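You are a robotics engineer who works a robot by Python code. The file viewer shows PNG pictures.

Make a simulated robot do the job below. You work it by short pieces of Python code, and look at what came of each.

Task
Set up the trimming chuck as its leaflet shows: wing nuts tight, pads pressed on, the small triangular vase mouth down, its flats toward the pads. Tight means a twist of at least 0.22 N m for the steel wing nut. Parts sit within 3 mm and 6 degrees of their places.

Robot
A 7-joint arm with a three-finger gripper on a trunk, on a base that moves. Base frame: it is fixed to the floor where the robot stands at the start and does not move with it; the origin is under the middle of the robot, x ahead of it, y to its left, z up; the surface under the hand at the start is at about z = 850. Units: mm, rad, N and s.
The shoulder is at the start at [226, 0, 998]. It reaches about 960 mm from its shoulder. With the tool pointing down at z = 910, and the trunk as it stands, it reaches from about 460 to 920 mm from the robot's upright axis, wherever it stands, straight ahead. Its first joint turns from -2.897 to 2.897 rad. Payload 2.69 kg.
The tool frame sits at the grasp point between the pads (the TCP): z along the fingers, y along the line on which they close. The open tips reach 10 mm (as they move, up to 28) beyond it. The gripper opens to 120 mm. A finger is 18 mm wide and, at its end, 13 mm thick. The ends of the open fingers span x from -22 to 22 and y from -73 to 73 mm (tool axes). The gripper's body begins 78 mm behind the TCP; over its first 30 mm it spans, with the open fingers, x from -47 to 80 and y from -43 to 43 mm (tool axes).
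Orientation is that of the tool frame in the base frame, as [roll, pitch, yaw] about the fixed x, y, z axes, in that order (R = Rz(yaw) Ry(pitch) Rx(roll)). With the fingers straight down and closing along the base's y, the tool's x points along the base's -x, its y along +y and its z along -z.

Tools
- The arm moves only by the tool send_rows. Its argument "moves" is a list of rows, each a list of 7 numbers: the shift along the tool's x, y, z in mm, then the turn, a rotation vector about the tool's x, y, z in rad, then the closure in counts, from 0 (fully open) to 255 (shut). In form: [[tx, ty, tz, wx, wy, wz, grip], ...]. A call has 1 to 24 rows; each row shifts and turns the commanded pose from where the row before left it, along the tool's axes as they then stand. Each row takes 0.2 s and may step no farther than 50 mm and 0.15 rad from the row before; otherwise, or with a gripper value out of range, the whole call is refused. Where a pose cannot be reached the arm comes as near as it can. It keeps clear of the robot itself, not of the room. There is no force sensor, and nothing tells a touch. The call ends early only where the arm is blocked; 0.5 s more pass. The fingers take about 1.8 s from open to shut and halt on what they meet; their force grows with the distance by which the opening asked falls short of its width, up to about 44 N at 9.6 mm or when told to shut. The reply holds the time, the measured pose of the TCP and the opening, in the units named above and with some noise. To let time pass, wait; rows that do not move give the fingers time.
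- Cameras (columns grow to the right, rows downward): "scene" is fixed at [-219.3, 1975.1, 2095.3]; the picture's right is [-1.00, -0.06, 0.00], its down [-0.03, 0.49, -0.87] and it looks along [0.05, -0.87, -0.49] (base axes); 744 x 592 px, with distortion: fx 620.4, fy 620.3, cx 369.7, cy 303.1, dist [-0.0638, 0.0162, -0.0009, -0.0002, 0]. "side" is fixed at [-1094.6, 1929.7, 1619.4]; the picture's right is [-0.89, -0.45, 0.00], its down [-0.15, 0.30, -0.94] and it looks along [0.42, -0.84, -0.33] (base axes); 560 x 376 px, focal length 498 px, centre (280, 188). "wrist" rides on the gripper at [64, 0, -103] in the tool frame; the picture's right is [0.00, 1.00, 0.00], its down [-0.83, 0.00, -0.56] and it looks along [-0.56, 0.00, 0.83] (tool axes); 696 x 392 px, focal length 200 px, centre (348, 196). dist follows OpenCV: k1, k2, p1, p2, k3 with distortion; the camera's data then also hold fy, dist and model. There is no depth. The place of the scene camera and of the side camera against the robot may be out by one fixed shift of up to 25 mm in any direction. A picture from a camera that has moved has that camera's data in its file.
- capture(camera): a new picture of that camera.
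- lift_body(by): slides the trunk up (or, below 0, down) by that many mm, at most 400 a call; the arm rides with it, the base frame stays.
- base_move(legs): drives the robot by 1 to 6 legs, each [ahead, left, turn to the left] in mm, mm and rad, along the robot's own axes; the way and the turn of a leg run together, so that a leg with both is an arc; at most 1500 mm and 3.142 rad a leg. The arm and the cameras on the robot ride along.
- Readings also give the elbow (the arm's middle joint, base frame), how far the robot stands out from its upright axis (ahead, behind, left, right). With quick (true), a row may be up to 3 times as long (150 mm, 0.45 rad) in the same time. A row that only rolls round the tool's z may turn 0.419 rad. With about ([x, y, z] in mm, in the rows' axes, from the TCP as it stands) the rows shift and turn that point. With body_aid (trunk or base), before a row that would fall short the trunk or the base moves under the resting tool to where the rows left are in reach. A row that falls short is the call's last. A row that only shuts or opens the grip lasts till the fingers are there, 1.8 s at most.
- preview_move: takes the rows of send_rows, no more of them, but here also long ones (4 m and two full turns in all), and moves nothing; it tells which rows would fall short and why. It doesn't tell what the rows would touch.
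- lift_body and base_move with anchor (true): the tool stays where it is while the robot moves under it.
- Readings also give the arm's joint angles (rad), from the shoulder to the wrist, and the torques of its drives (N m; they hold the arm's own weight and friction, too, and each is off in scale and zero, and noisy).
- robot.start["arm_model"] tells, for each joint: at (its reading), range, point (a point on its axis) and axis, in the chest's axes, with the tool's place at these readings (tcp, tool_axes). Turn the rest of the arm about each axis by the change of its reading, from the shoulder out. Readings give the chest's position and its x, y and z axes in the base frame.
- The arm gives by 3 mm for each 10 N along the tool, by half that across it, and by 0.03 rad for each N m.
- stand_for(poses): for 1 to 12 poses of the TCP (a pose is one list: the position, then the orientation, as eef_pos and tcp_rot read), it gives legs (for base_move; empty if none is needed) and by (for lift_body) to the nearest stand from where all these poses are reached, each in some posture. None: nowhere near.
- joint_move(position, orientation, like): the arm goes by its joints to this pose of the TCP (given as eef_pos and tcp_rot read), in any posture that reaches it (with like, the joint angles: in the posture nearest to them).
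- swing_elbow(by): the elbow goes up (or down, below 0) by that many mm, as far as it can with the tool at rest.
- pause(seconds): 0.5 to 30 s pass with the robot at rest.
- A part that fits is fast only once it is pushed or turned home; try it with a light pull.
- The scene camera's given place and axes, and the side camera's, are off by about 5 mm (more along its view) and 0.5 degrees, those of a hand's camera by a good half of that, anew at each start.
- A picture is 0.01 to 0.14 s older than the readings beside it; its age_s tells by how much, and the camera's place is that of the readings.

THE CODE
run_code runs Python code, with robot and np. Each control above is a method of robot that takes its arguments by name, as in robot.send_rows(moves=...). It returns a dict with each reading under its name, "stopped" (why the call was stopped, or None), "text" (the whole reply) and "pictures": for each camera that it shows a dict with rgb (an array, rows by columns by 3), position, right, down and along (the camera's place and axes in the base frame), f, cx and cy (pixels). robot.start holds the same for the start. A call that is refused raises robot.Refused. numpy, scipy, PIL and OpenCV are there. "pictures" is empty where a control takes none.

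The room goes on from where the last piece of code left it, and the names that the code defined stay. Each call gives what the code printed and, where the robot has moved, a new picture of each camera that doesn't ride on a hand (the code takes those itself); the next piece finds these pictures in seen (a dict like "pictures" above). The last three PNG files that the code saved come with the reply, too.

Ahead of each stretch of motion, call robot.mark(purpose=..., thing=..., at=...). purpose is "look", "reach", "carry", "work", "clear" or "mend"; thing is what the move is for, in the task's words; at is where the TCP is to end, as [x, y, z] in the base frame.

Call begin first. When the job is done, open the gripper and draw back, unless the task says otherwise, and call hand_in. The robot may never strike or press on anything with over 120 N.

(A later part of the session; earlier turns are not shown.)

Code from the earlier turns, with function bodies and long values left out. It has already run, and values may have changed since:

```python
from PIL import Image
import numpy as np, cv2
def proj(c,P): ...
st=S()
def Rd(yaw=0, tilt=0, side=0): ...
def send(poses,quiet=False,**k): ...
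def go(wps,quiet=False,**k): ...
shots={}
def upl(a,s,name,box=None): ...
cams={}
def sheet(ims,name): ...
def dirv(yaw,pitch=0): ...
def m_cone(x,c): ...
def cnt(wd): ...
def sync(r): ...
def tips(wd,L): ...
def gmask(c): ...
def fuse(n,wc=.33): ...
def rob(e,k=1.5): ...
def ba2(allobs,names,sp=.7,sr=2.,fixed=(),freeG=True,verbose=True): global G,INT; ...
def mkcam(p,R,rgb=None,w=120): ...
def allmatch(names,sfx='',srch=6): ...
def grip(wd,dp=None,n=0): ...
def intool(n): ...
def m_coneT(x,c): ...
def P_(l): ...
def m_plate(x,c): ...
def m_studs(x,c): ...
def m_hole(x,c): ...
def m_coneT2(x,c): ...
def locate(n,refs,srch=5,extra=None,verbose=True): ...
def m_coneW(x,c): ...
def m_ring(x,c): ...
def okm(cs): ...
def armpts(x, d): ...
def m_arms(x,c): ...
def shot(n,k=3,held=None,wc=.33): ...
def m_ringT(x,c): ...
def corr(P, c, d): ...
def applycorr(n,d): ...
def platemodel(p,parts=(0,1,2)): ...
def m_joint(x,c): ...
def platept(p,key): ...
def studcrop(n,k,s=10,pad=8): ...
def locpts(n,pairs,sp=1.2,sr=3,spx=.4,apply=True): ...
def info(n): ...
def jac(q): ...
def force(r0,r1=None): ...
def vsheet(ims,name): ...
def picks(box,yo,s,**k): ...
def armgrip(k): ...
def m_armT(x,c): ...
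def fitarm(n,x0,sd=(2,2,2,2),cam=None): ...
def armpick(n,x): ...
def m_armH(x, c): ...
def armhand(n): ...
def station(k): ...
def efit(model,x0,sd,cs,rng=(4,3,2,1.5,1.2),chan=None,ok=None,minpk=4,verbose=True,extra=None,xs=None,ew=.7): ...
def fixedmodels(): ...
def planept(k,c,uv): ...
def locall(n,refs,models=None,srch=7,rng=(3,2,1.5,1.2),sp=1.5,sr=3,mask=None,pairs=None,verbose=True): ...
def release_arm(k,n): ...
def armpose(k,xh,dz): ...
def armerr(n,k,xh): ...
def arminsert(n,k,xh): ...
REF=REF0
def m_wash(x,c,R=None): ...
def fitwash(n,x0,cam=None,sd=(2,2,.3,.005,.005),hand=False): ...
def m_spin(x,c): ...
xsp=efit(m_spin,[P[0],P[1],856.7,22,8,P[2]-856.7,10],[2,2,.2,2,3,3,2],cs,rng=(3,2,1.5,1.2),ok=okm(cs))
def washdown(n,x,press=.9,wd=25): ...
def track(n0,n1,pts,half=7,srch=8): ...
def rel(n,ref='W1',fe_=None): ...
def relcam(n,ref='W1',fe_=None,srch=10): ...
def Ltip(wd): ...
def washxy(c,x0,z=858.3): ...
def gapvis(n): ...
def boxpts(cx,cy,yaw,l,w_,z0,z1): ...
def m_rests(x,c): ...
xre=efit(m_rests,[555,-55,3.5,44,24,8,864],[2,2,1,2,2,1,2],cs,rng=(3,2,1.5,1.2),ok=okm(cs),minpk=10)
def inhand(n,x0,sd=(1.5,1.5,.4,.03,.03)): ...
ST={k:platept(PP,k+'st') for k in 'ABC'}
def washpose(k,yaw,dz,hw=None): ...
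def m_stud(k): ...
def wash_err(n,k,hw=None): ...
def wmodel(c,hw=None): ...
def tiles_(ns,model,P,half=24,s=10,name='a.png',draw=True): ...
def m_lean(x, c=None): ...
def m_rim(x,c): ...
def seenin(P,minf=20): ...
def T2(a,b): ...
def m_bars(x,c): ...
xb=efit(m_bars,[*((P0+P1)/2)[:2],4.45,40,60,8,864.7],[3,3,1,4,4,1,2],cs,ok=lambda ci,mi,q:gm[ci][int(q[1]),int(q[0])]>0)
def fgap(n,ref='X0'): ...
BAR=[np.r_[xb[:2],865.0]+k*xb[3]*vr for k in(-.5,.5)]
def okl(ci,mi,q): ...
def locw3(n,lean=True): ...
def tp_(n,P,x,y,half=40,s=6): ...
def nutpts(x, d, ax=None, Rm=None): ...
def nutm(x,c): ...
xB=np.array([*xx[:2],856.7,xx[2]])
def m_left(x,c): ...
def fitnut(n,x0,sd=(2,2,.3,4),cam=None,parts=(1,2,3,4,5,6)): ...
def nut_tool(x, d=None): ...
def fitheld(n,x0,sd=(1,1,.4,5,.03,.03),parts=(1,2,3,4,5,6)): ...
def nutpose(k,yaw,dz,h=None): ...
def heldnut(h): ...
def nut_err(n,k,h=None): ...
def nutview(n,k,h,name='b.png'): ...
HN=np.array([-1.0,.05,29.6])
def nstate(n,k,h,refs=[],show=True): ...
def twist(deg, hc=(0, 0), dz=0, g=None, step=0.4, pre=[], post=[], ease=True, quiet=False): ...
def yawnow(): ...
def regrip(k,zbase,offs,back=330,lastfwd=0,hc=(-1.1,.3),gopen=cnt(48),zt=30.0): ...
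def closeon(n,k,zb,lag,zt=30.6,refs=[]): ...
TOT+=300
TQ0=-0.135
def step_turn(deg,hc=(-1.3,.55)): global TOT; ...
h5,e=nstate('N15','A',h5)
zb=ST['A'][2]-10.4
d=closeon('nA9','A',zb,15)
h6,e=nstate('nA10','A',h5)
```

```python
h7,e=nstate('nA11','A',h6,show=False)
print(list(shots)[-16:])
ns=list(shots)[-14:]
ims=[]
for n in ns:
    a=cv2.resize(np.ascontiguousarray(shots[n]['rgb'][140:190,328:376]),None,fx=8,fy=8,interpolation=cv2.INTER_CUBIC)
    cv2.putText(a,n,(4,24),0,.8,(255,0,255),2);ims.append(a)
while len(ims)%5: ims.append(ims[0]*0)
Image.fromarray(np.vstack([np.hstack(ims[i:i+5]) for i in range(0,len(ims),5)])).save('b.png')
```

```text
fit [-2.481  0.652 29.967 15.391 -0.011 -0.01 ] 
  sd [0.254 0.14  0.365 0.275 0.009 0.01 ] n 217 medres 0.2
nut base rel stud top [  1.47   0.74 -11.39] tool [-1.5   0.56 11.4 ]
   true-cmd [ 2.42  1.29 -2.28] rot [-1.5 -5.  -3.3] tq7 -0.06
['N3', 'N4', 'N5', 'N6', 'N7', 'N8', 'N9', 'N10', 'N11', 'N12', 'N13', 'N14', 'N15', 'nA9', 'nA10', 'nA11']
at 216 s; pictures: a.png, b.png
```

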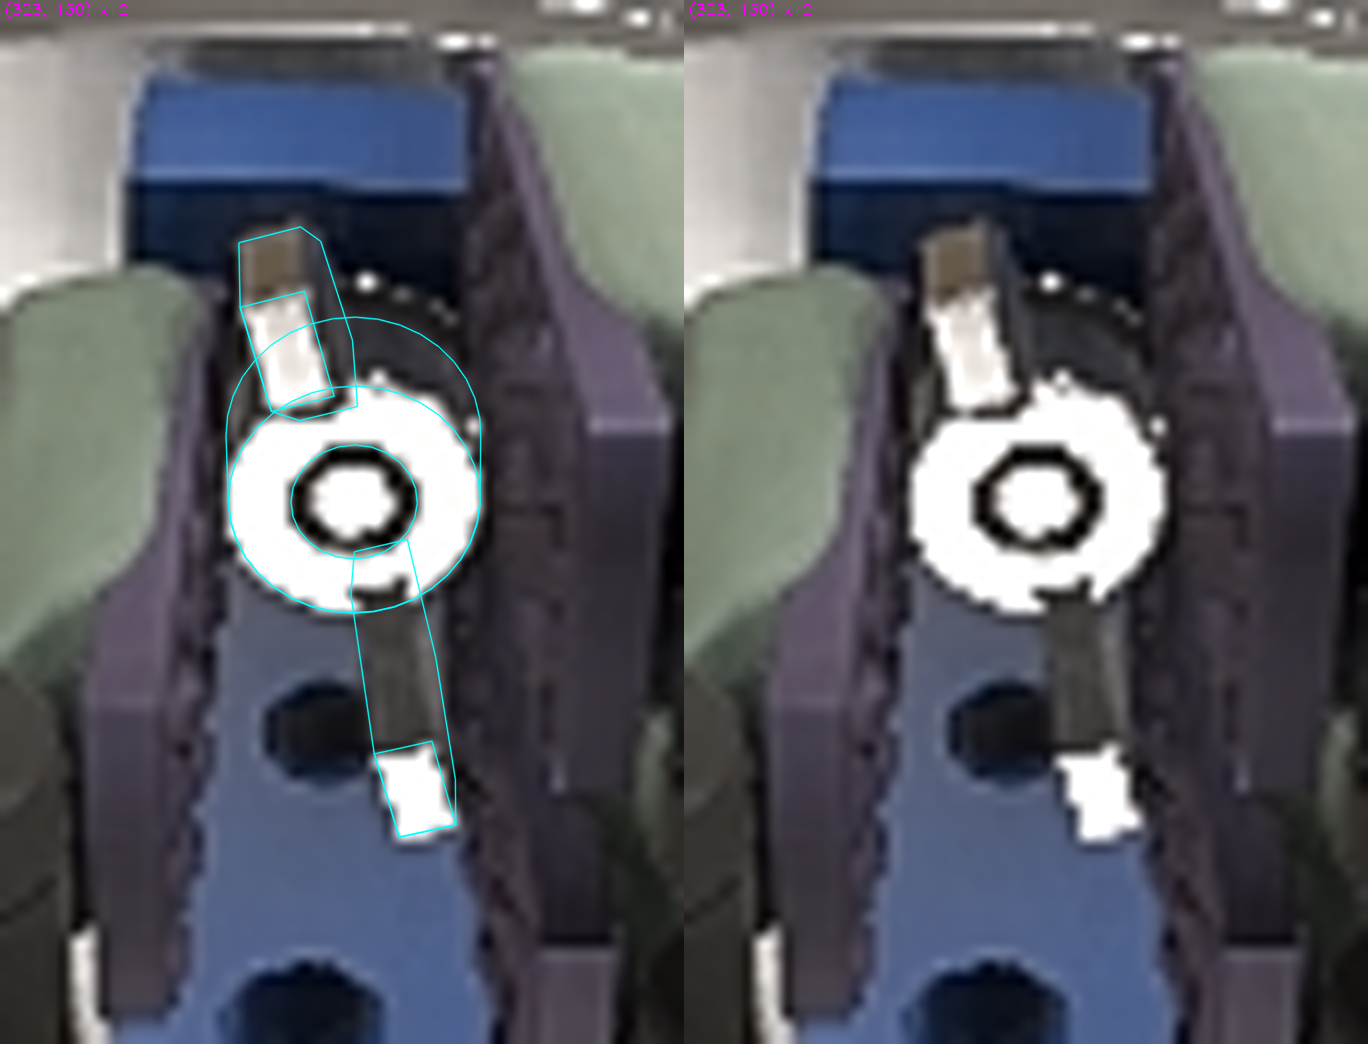

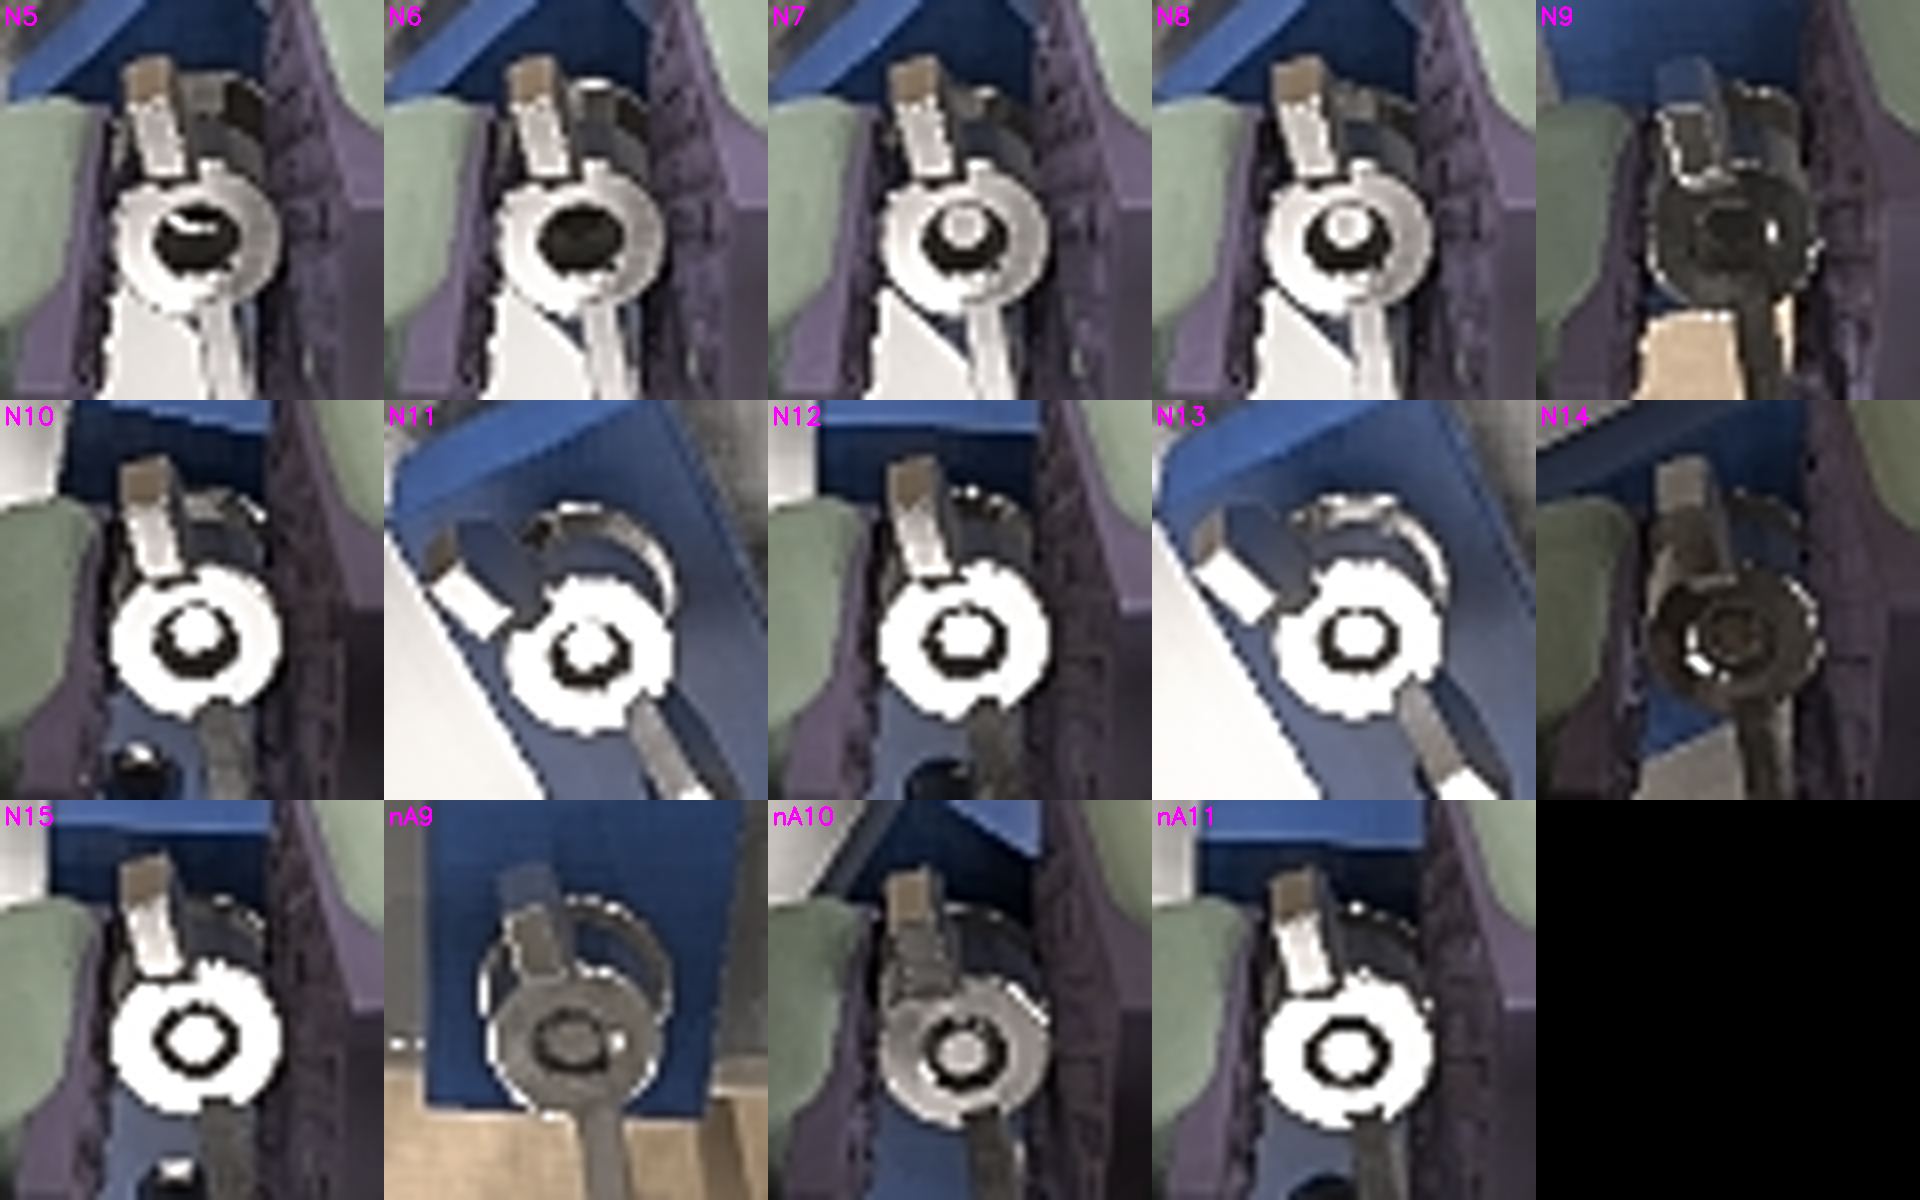

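```python
from scipy import ndimage as ndi
def studrise(n,box=(335,155,370,185),s=8):
    a=cv2.resize(np.ascontiguousarray(shots[n]['rgb'][box[1]:box[3],box[0]:box[2]]).astype(np.float32).mean(2),None,fx=s,fy=s,interpolation=cv2.INTER_CUBIC)
    hi=np.percentile(a,80);th=(hi+40)/2
    dark=a<th;lab,k=ndi.label(dark);best=None
    cy,cx=np.array(a.shape)/2
    # hole: dark ring nearest the centre
    out=[]
    for i in range(1,k+1):
        m=lab==i
        if 1200<m.sum()<6000:
            hull=np.zeros(a.shape,np.uint8);cv2.fillConvexPoly(hull,cv2.convexHull(np.argwhere(m)[:,::-1].astype(np.int32)),1)
            inner=(hull>0)&~m;inner=ndi.binary_opening(inner,iterations=3)
            if inner.sum()>300:
                ch=np.array(ndi.center_of_mass(hull));ci=np.array(ndi.center_of_mass(inner));out.append((hull.sum(),inner.sum(),((ci-ch)/s).round(2)))
    return out
for n in ['N7','N8','N10','N11','N12','N13','N15','nA10','nA11']: print(n,studrise(n))
ct=intool('nA11');print(proj(ct,np.array([[-2,0,21.],[-2,0,20.]])))
```

```text
N7 [(np.uint64(4974), np.int64(1544), array([-1.74, -0.19]))]
N8 [(np.uint64(5039), np.int64(1560), array([-1.82, -0.18]))]
N10 [(np.uint64(5012), np.int64(1790), array([-1.49, -0.  ]))]
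N11 [(np.uint64(4617), np.int64(1795), array([-1.27, -0.17]))]
N12 [(np.uint64(5071), np.int64(1947), array([-0.83, -0.02]))]
N13 [(np.uint64(4606), np.int64(1777), array([-0.66,  0.12]))]
N15 [(np.uint64(5091), np.int64(2002), array([-0.11, -0.03]))]
nA10 [(np.uint64(5115), np.int64(2059), array([-0.27, -0.22]))]
nA11 [(np.uint64(5131), np.int64(1990), array([ 0.02, -0.12]))]
[[351.229 170.887]
 [351.248 171.541]]
at 216 s; pictures: none, as the robot has not moved
```

```python
zb=ST['A'][2]-9.1
r=regrip('A',zb,np.array([1.5,1.2,-1.0]),back=330,hc=(-1.1,.5),zt=30.2)
d=closeon('nA12','A',zb,45,zt=30.2);print(d, st.p)
```

```text
t 219.8 pos [483.2, 294.2, 921.3] err [ 1.428  1.057 -0.606] rot err [ 6. -1. -5.] w 48.3 stop None
   q [-1.984, 1.929, 1.319, 2.093, 1.141, 1.599, -2.913] tq [0.8, 11.56, -8.22, -5.88, -0.06, 0.29, -0.06] elbow [122.5, 320.6, 1133.2]
fit [484.642 294.101 890.708 383.007] 
  sd [0.135 0.064 0.254 0.245] n 251 medres 0.16
nut in tool [-1.21  0.8  29.76]
lag 45.0 depth -9.1 true-cmd [ 1.44  0.51 -1.45]
[-0.1010419807620994, 0.2667809215846561, -0.44484834601699674] [481.772 293.143 921.906]
at 220 s; pictures: scene, side, b.png
```

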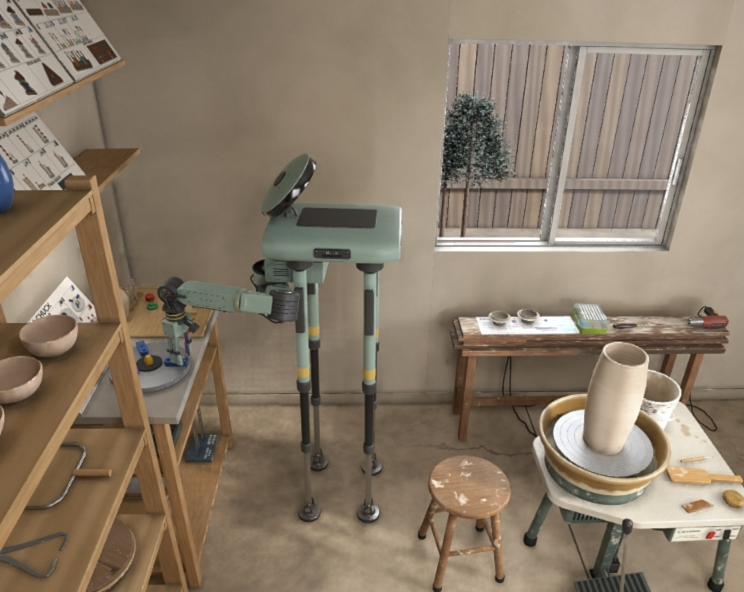

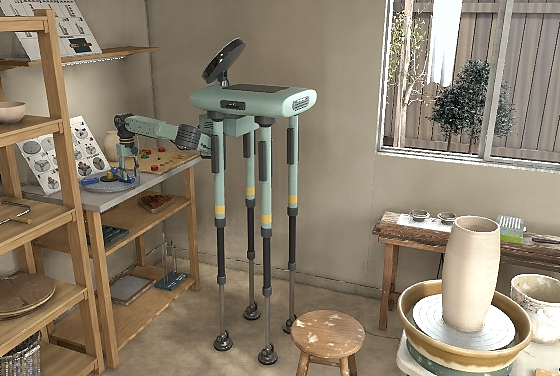

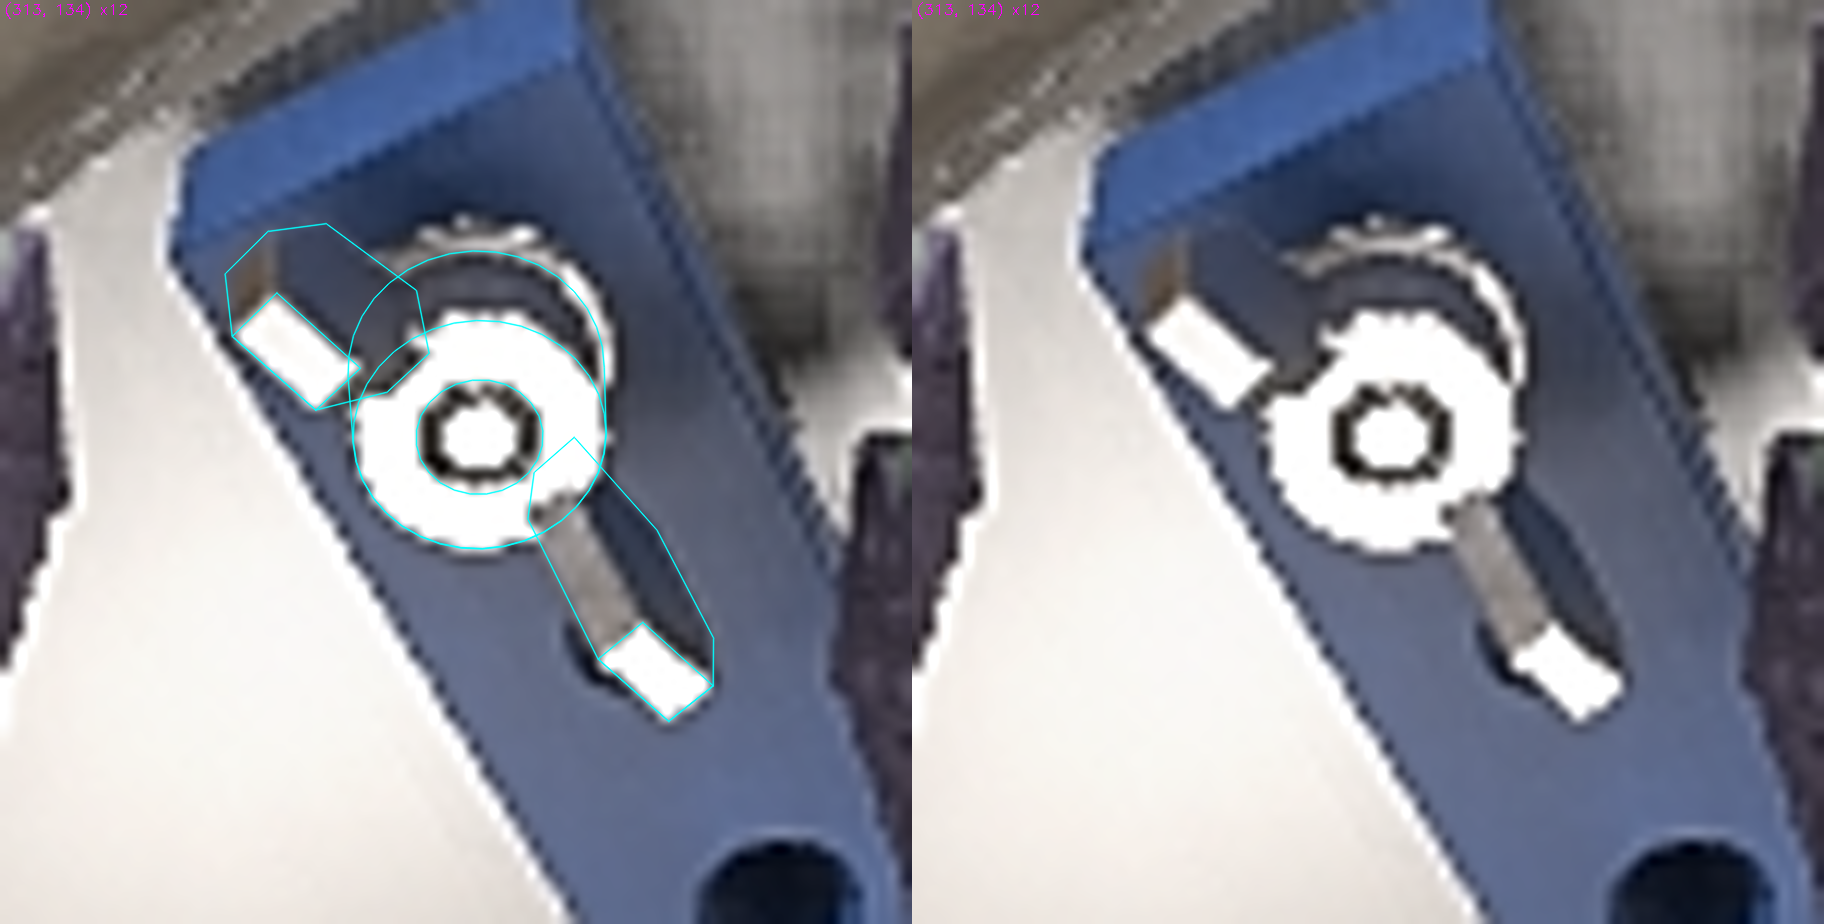

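```python
r=twist(200,(-1.2,.55),g=238,pre=[[*d,0,0,0,cnt(30)],[0,0,0,0,0,0,238]]);TOT+=230
print('twist',r['joint torques'][6]-TQ0)
if r['joint torques'][6]-TQ0<.16:
  for a in (50,40,40):
    tq=step_turn(a)
    if tq>.18: break
h8,e=nstate('nA13','A',np.array([-1.2,.6,29.8,15,0,0]),show=False);print(studrise('nA13'))
```

```text
t 223.7 pos [485.0, 294.6, 920.7] err [ 0.456  1.582 -1.651] rot err [5. 1. 1.] w 14.3 stop None
   q [-1.941, 1.799, 1.26, 2.091, 1.218, 1.721, 0.52] tq [1.84, 11.9, -10.07, -4.43, -0.52, -0.1, -0.05] elbow [134.5, 336.9, 1089.2]
twist 0.085
TOT 1494 yaw 88 twist 0.46 w 16.0 yaw err mrad 7 q7 1.384
fit [-1.714 -0.599 29.899 18.165  0.089  0.015] 
  sd [0.275 0.161 0.37  0.368 0.012 0.013] n 204 medres 0.3
nut base rel stud top [ 0.55 -0.24 -9.8 ] tool [ 0.21 -0.51  9.81]
   true-cmd [ 0.53  0.34 -2.45] rot [-1.6 -5.1 12.5] tq7 0.32
[]
at 225 s; pictures: scene, side, a.png
```

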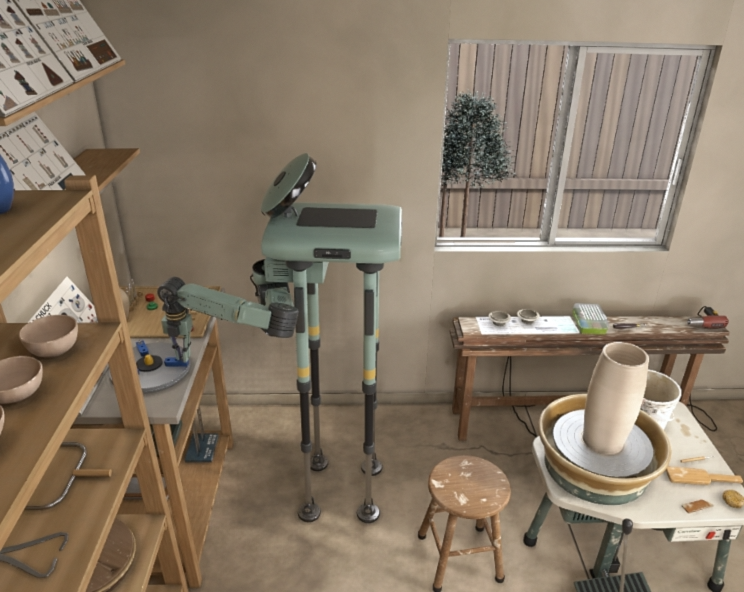

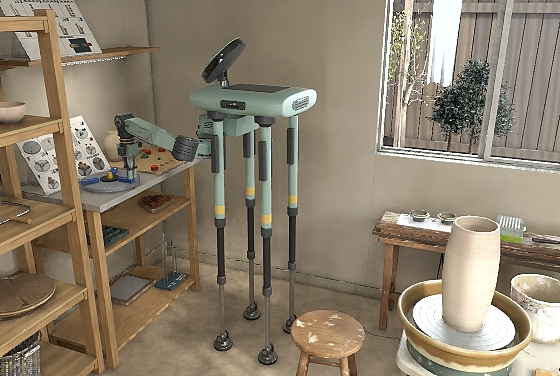

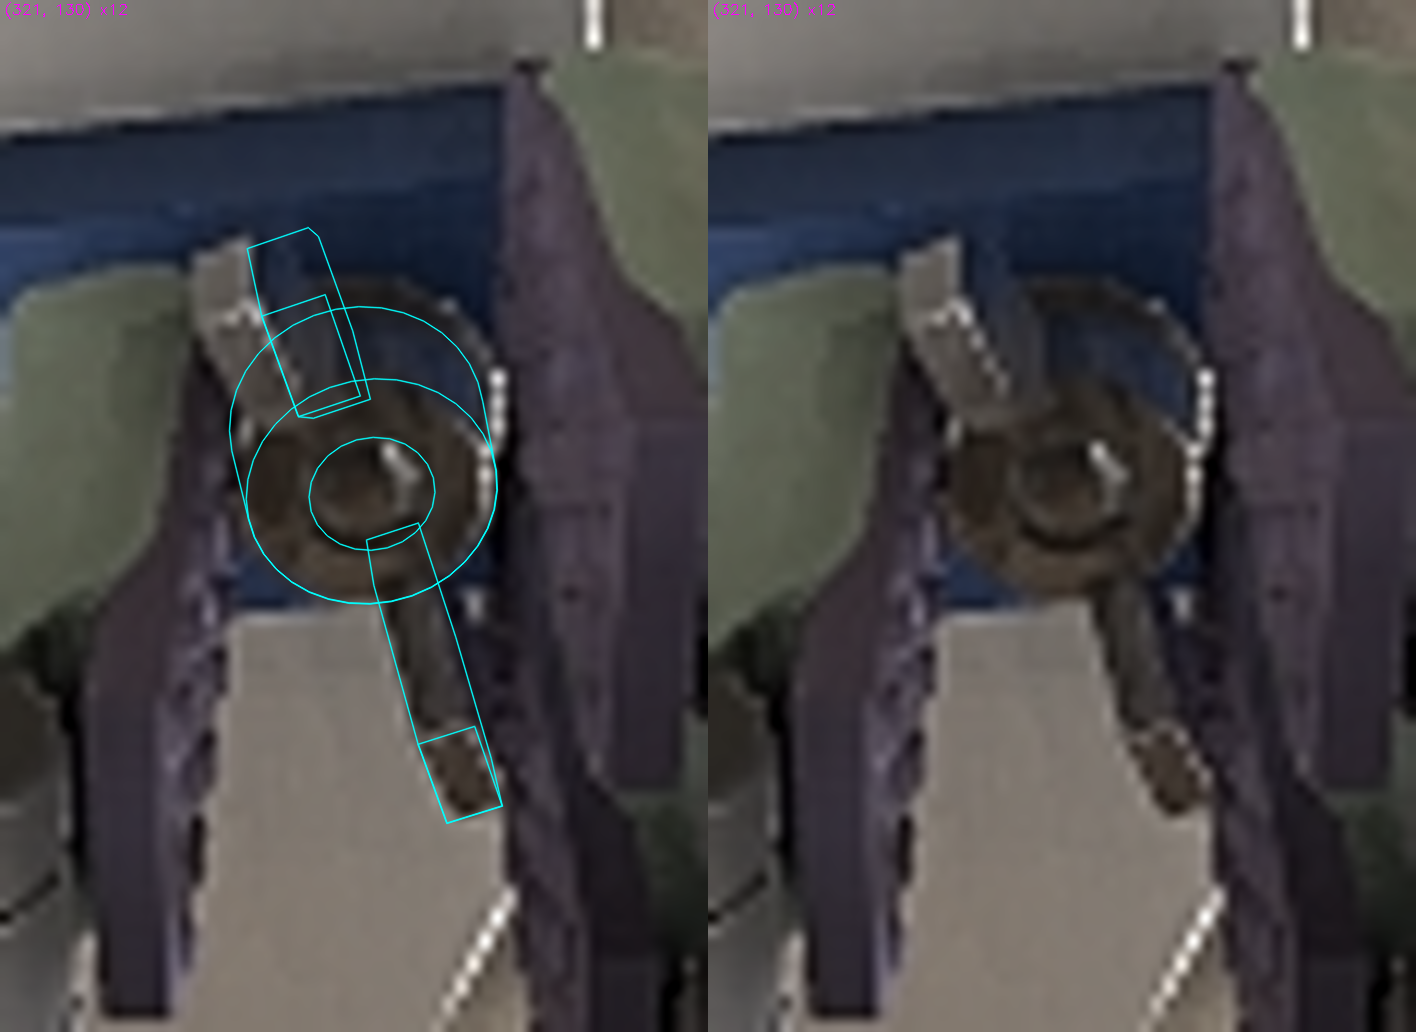

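```python
print(xB, xre, xb, BAR, HN, REF)
PB=np.array(xB[:3])+[0,0,9];print(seenin(PB)[:12])
PCn=np.array([920.8,-152,866]);print(seenin(PCn)[:12])
c=cams['N0'];print(c['tp'])
upl(shots['N0']['rgb'],2.5,'a.png')
upl(shots['w0']['rgb'],2.5,'b.png')
for n in ['N0','N1','N2','N3','N4']:
    s=shots[n];print(n,s['cp'].round(1),round(np.degrees(np.arctan2(-s['cR'][1,0],-s['cR'][0,0])),1),s['w'],(cams[n]['tp']-s['cp']).round(2))
```

```text
[639.535 -91.873 856.7   134.221] [557.15  -57.092   4.452  44.227  23.392   7.704 864.675] [ 566.736 -180.299    4.535   44.308   59.612    6.5    865.42 ] [array([ 568.455, -202.387,  865.   ]), array([ 565.017, -158.212,  865.   ])] [-1.    0.05 29.6 ] ['L1', 'A1', 'C5', 'C7', 'M3']
[(95, 'M2', array([182.,  18.])), (95, 'M2n', array([180.,  18.])), (112, 'W9b', array([502.,  97.])), (114, 'W7', array([501., 100.])), (114, 'W8', array([499., 100.])), (114, 'W9', array([501., 101.])), (114, 'W11', array([502., 102.])), (115, 'W1', array([496., 101.])), (115, 'W4', array([498., 103.])), (115, 'W5', array([497., 104.])), (115, 'W12', array([500., 103.])), (115, 'W14', array([499., 104.]))]
[(133, 'Y6', array([283., 159.])), (134, 'Y6n', array([283., 161.])), (168, 'B7', array([ 34., 172.])), (168, 'B7r', array([ 33., 173.])), (224, 'Z6', array([ 46., 143.])), (226, 'Z5', array([ 48., 144.])), (312, 'L1', array([ 31., 123.])), (330, 'N10', array([ 13., 316.])), (355, 'B13b', array([ 76., 354.])), (355, 'B14', array([ 76., 354.])), (366, 'B13a', array([ 84., 346.])), (373, 'N12', array([ 79., 340.]))]
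[563.131 128.964 902.463]
N0 [561.7 129.  903.2] -58.0 23.9 [ 1.4  -0.05 -0.74]
N1 [561.3 129.1 880. ] -58.0 23.9 [1.   1.21 1.02]
N2 [561.4 127.6 878.3] -58.0 13.9 [0.94 1.33 0.2 ]
N3 [483.6 294.8 938.4] -38.0 13.9 [ 1.12  3.44 -2.41]
N4 [482.5 291.6 933.6] -38.0 13.9 [ 2.41  2.03 -1.92]
at 225 s; pictures: a.png, b.png
```

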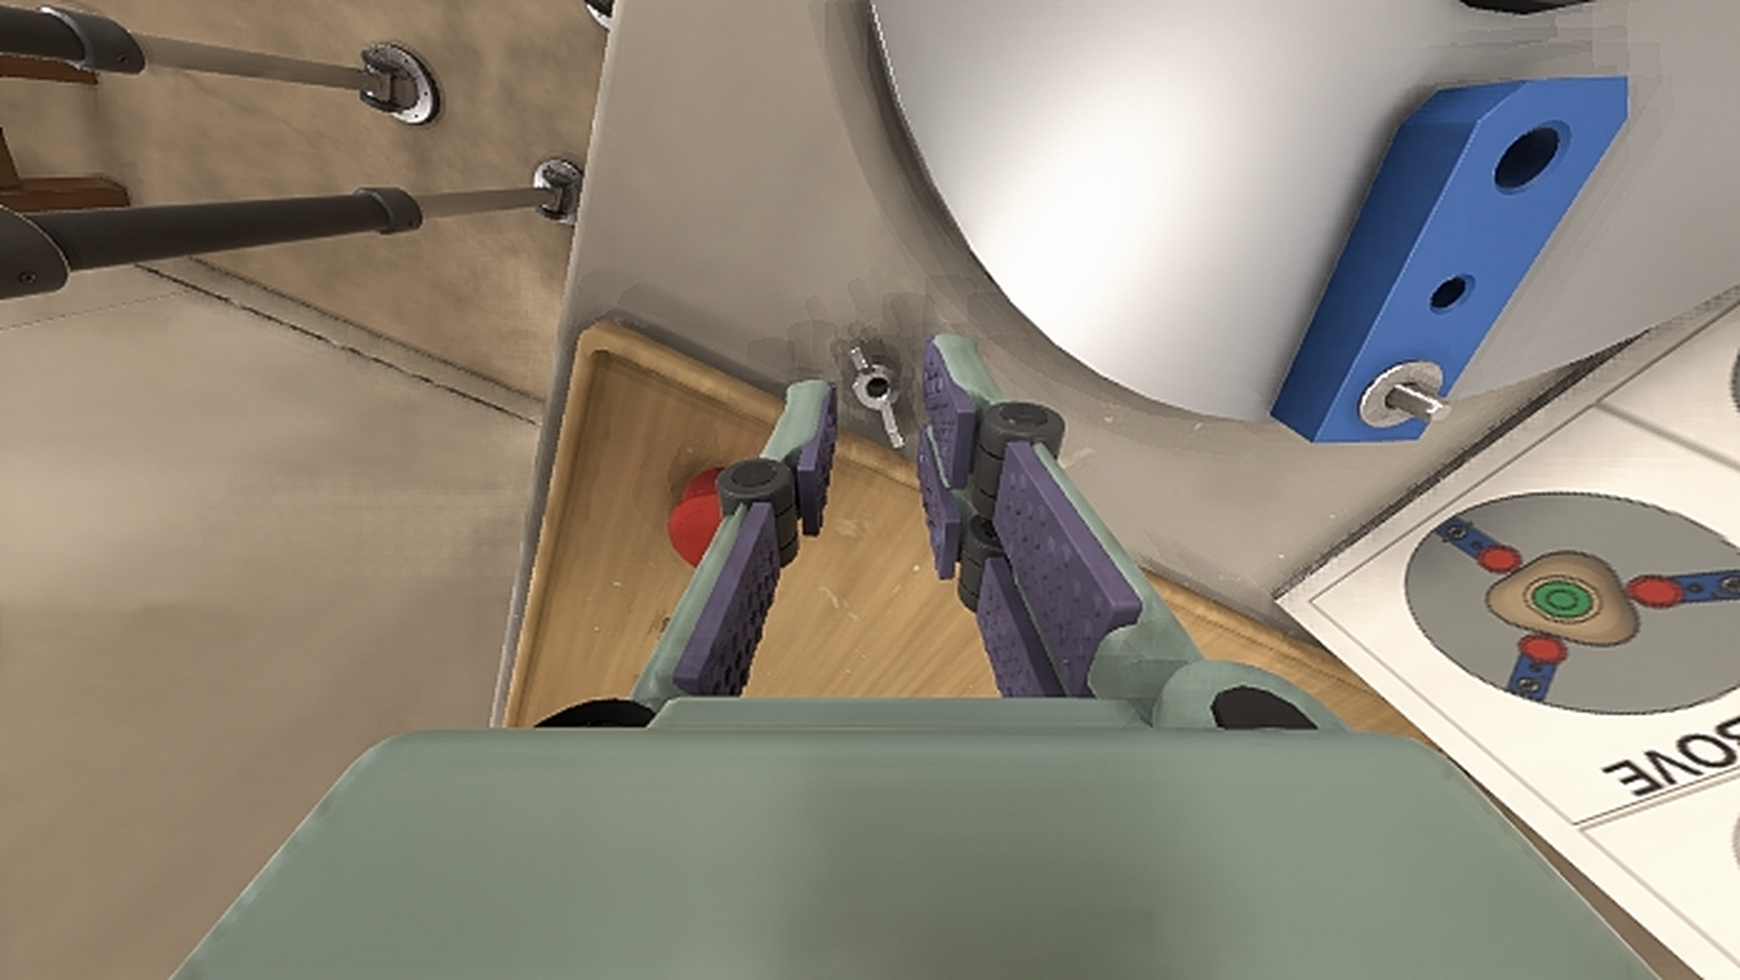

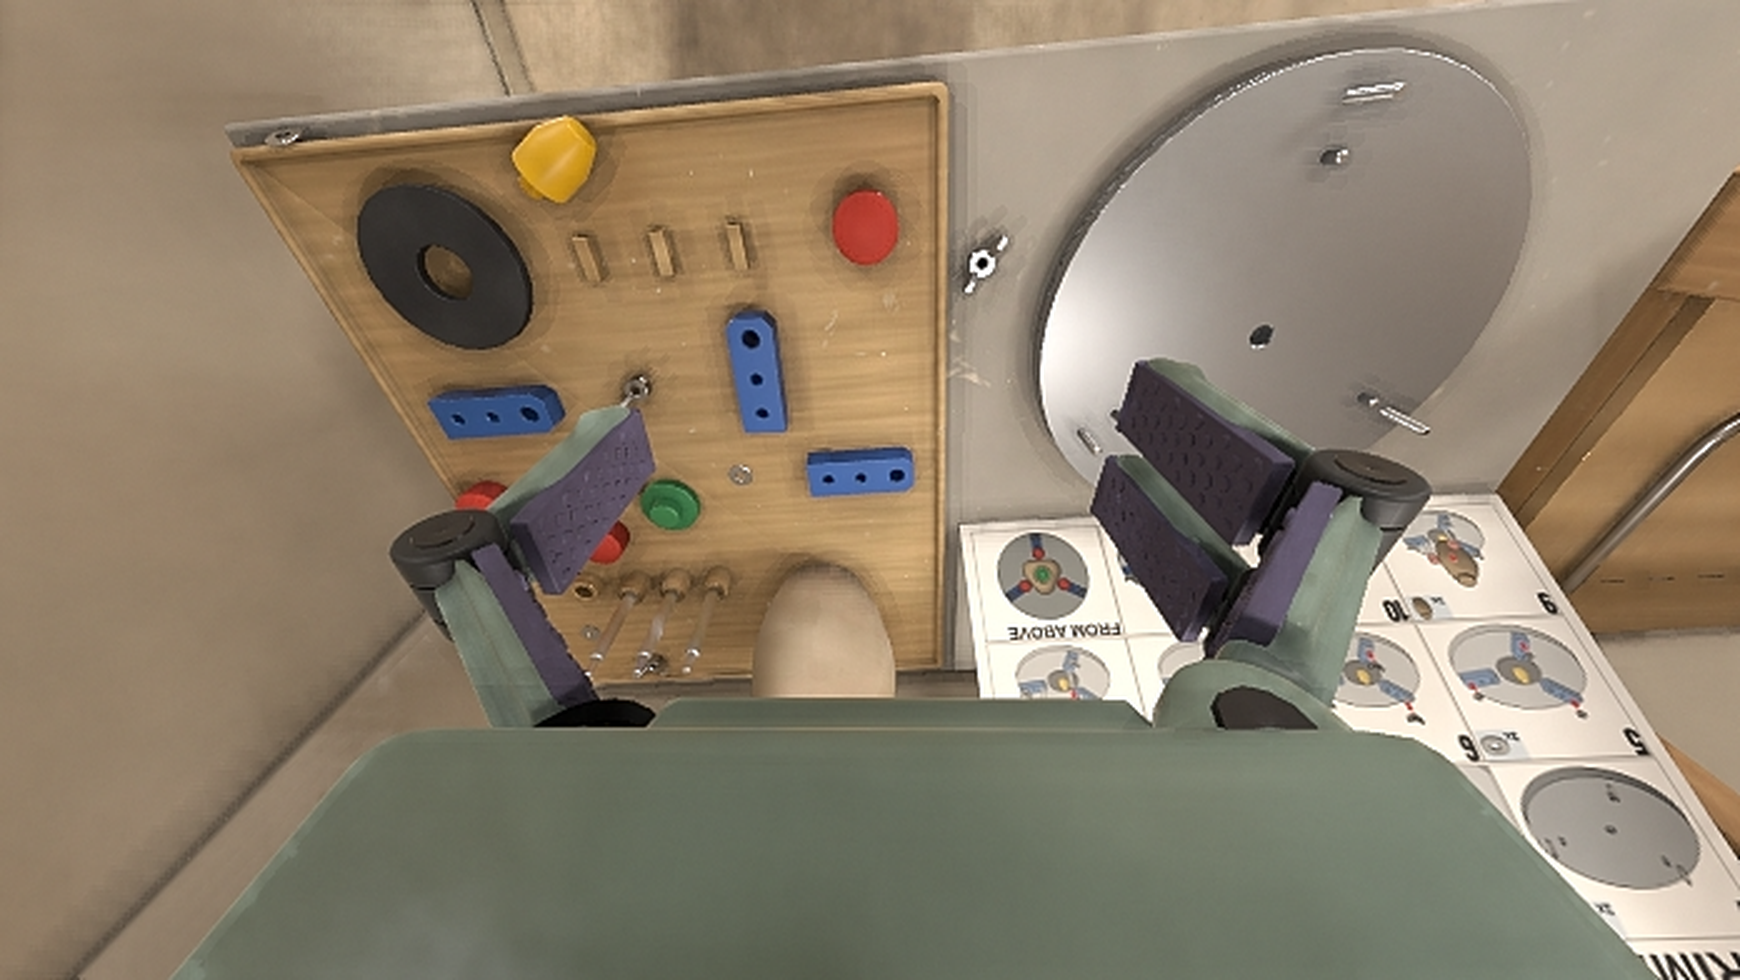

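```python
robot.mark(purpose='clear',thing='wing nut',at=[float(st.p[0]),float(st.p[1]),965.])
p0=st.p.copy();R0=st.R.copy()
send([(p0,R0,cnt(26))])
R=Rd(121);HN=np.array([-1.1,.3,29.7])
pB=np.array(xB[:3])-R@HN
robot.mark(purpose='reach',thing='wing nut',at=[float(v) for v in pB])
go([(p0+[0,0,50],R0,cnt(26)),(pB+[-15,35,70],R,None),(pB+[0,0,25],R,None)],step=45,blend=30)
TRAY=lambda:m_spin(xsp,None)+m_rests(xre,None)+m_bars(xb,None)
c=shot('P0');locall('P0',[],models=TRAY())
x=fitnut('P0',xB)
upl(shots['P0']['rgb'],2.5,'a.png')
```

```text
t 225.7 pos [483.9, 294.0, 921.3] err [ 0.186  1.839 -1.051] rot err [-2.  2. -4.] w 26.1 stop None
   q [-1.941, 1.794, 1.251, 2.093, 1.215, 1.728, 1.393] tq [0.72, 12.31, -8.1, -5.0, -0.14, 0.42, -0.08] elbow [129.2, 337.2, 1089.2]
t 228.6 pos [637.8, -91.6, 909.4] err [-2.559  1.061 -2.   ] rot err [ 5.  2. -7.] w 26.1 stop None
   q [-0.846, 1.902, 1.375, 2.004, 1.187, 1.604, -0.159] tq [0.3, 12.28, -8.36, -5.32, -0.28, 0.23, -0.18] elbow [475.8, 229.3, 1121.2]
matches 0 pts-only d [0. 0. 0. 0. 0. 0.] joint d [-0.37 -1.42 -0.45 -1.37  0.8  -3.19] med None
P0 tp [637.89 -93.23 909.51] vs cmd [-2.47 -0.57 -1.89] [-0.2  2.5 -7.7] vs tcp [ 0.1 -1.6  0.1] vs cam [ 1.2 -2.1  0.4]
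fit [640.081 -92.355 856.721 134.277] 
  sd [0.098 0.129 0.289 0.357] n 212 medres 0.25
nut in tool [ 0.42 -2.45 52.78]
at 229 s; pictures: scene, side, b.png, a.png
```

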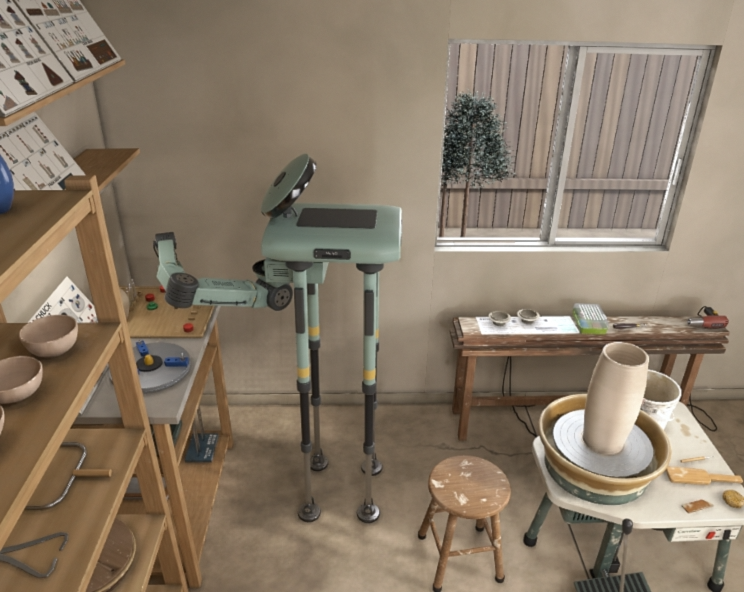

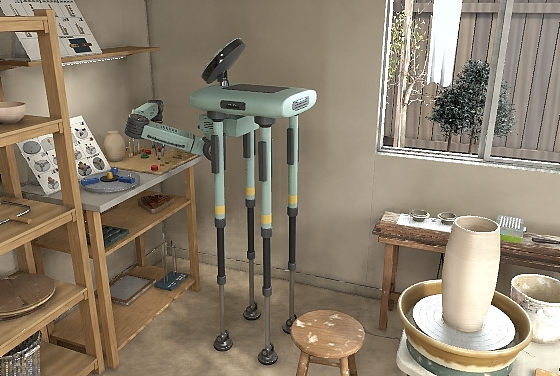

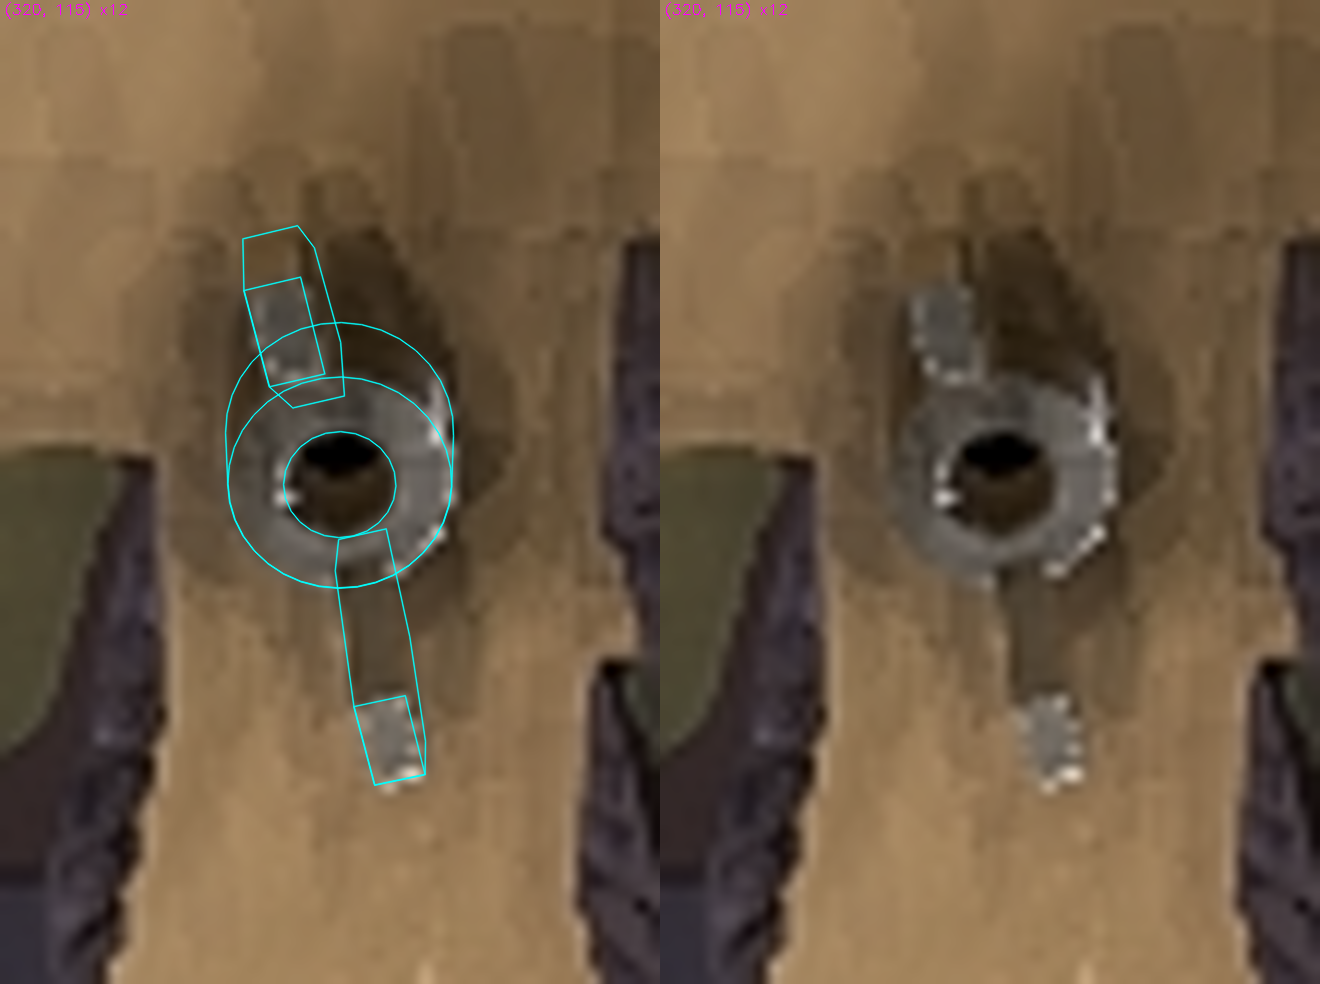

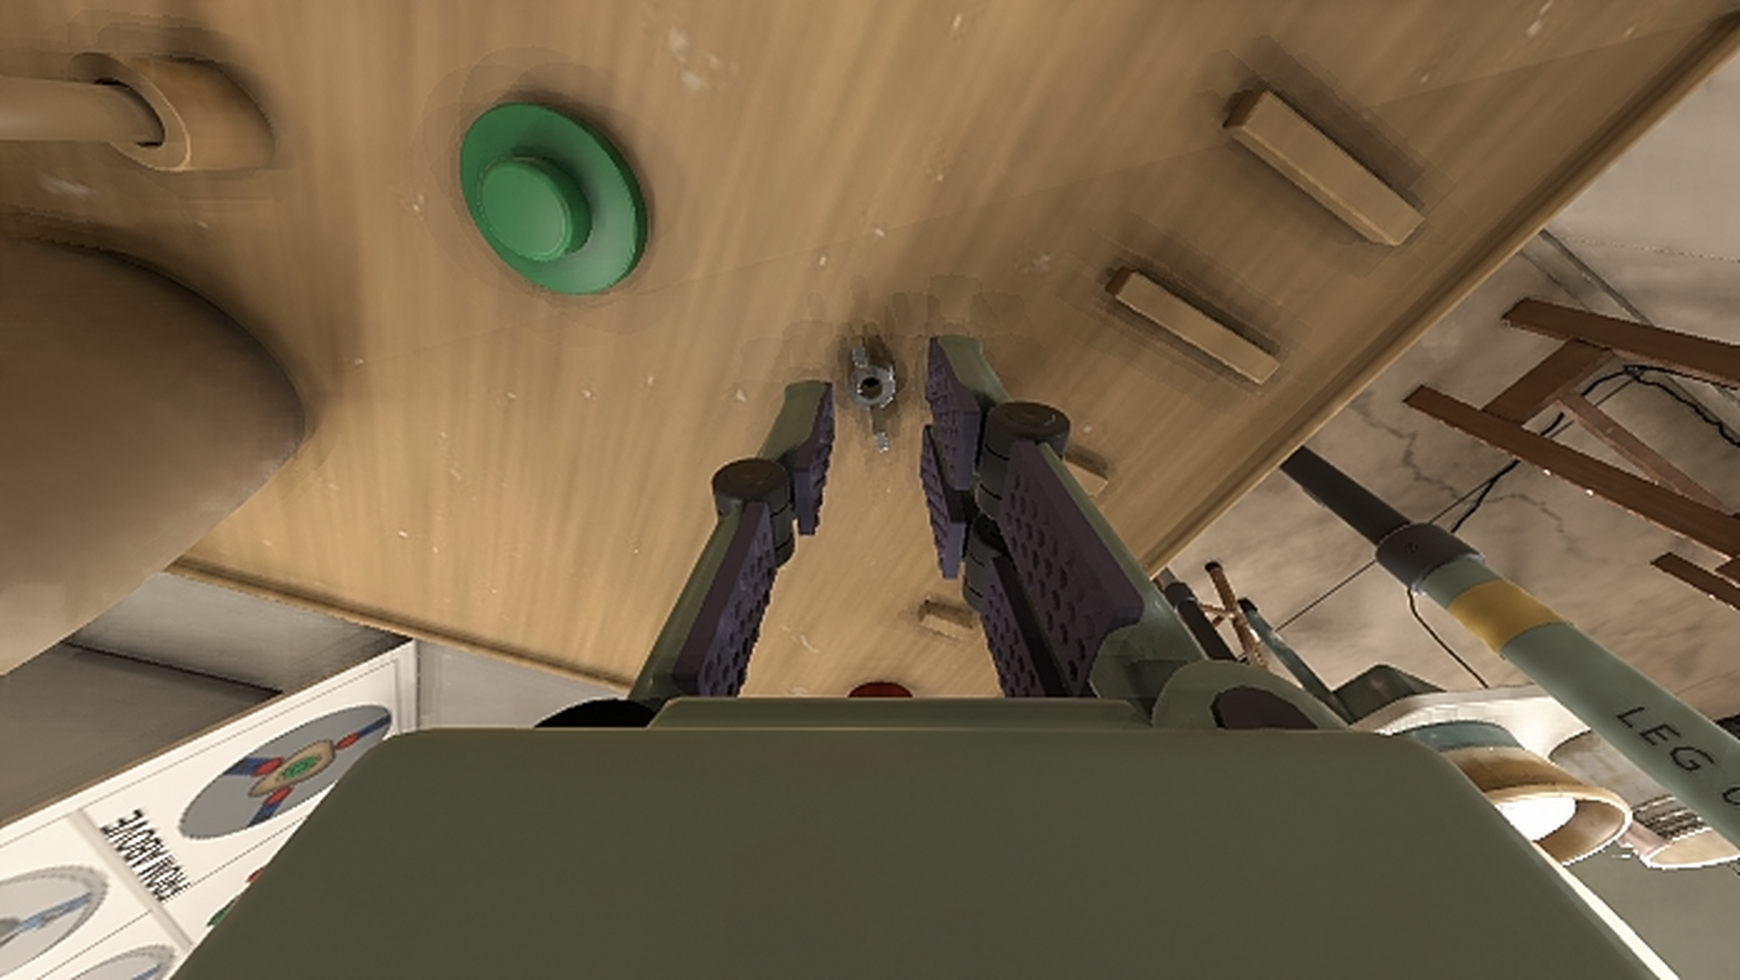

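```python
t=cams['P0']['tR'].T@(x[:3]-cams['P0']['tp'])
d=t-[-1.1,.3,30.8]
go([(st.p+st.R@np.array([d[0],d[1],8]),None,None),(st.p+st.R@d,None,None)],step=14,blend=4)
c=shot('P1');locall('P1',[],models=TRAY())
x=fitnut('P1',x,sd=(1,1,.3,3))
```

```text
t 229.5 pos [640.6, -91.0, 888.3] err [-2.895  1.55  -1.117] rot err [-3.  3. -7.] w 26.1 stop None
   q [-0.843, 1.878, 1.417, 2.014, 1.225, 1.574, -0.159] tq [0.04, 12.16, -8.99, -4.23, -0.03, 0.15, -0.19] elbow [482.2, 232.5, 1111.4]
matches 0 pts-only d [0. 0. 0. 0. 0. 0.] joint d [ 0.89 -1.48 -0.19 -1.85  0.69 -2.92] med None
P1 tp [642.51 -92.76 888.39] vs cmd [-0.99 -0.21 -1.02] [-3.9  2.1 -7.1] vs tcp [ 1.9 -1.8  0.1] vs cam [ 1.7 -2.4  0.4]
fit [639.934 -92.407 856.838 134.489] 
  sd [0.1   0.129 0.279 0.262] n 243 medres 0.21
nut in tool [-1.69  1.91 31.56]
at 230 s; pictures: scene, side, b.png
```

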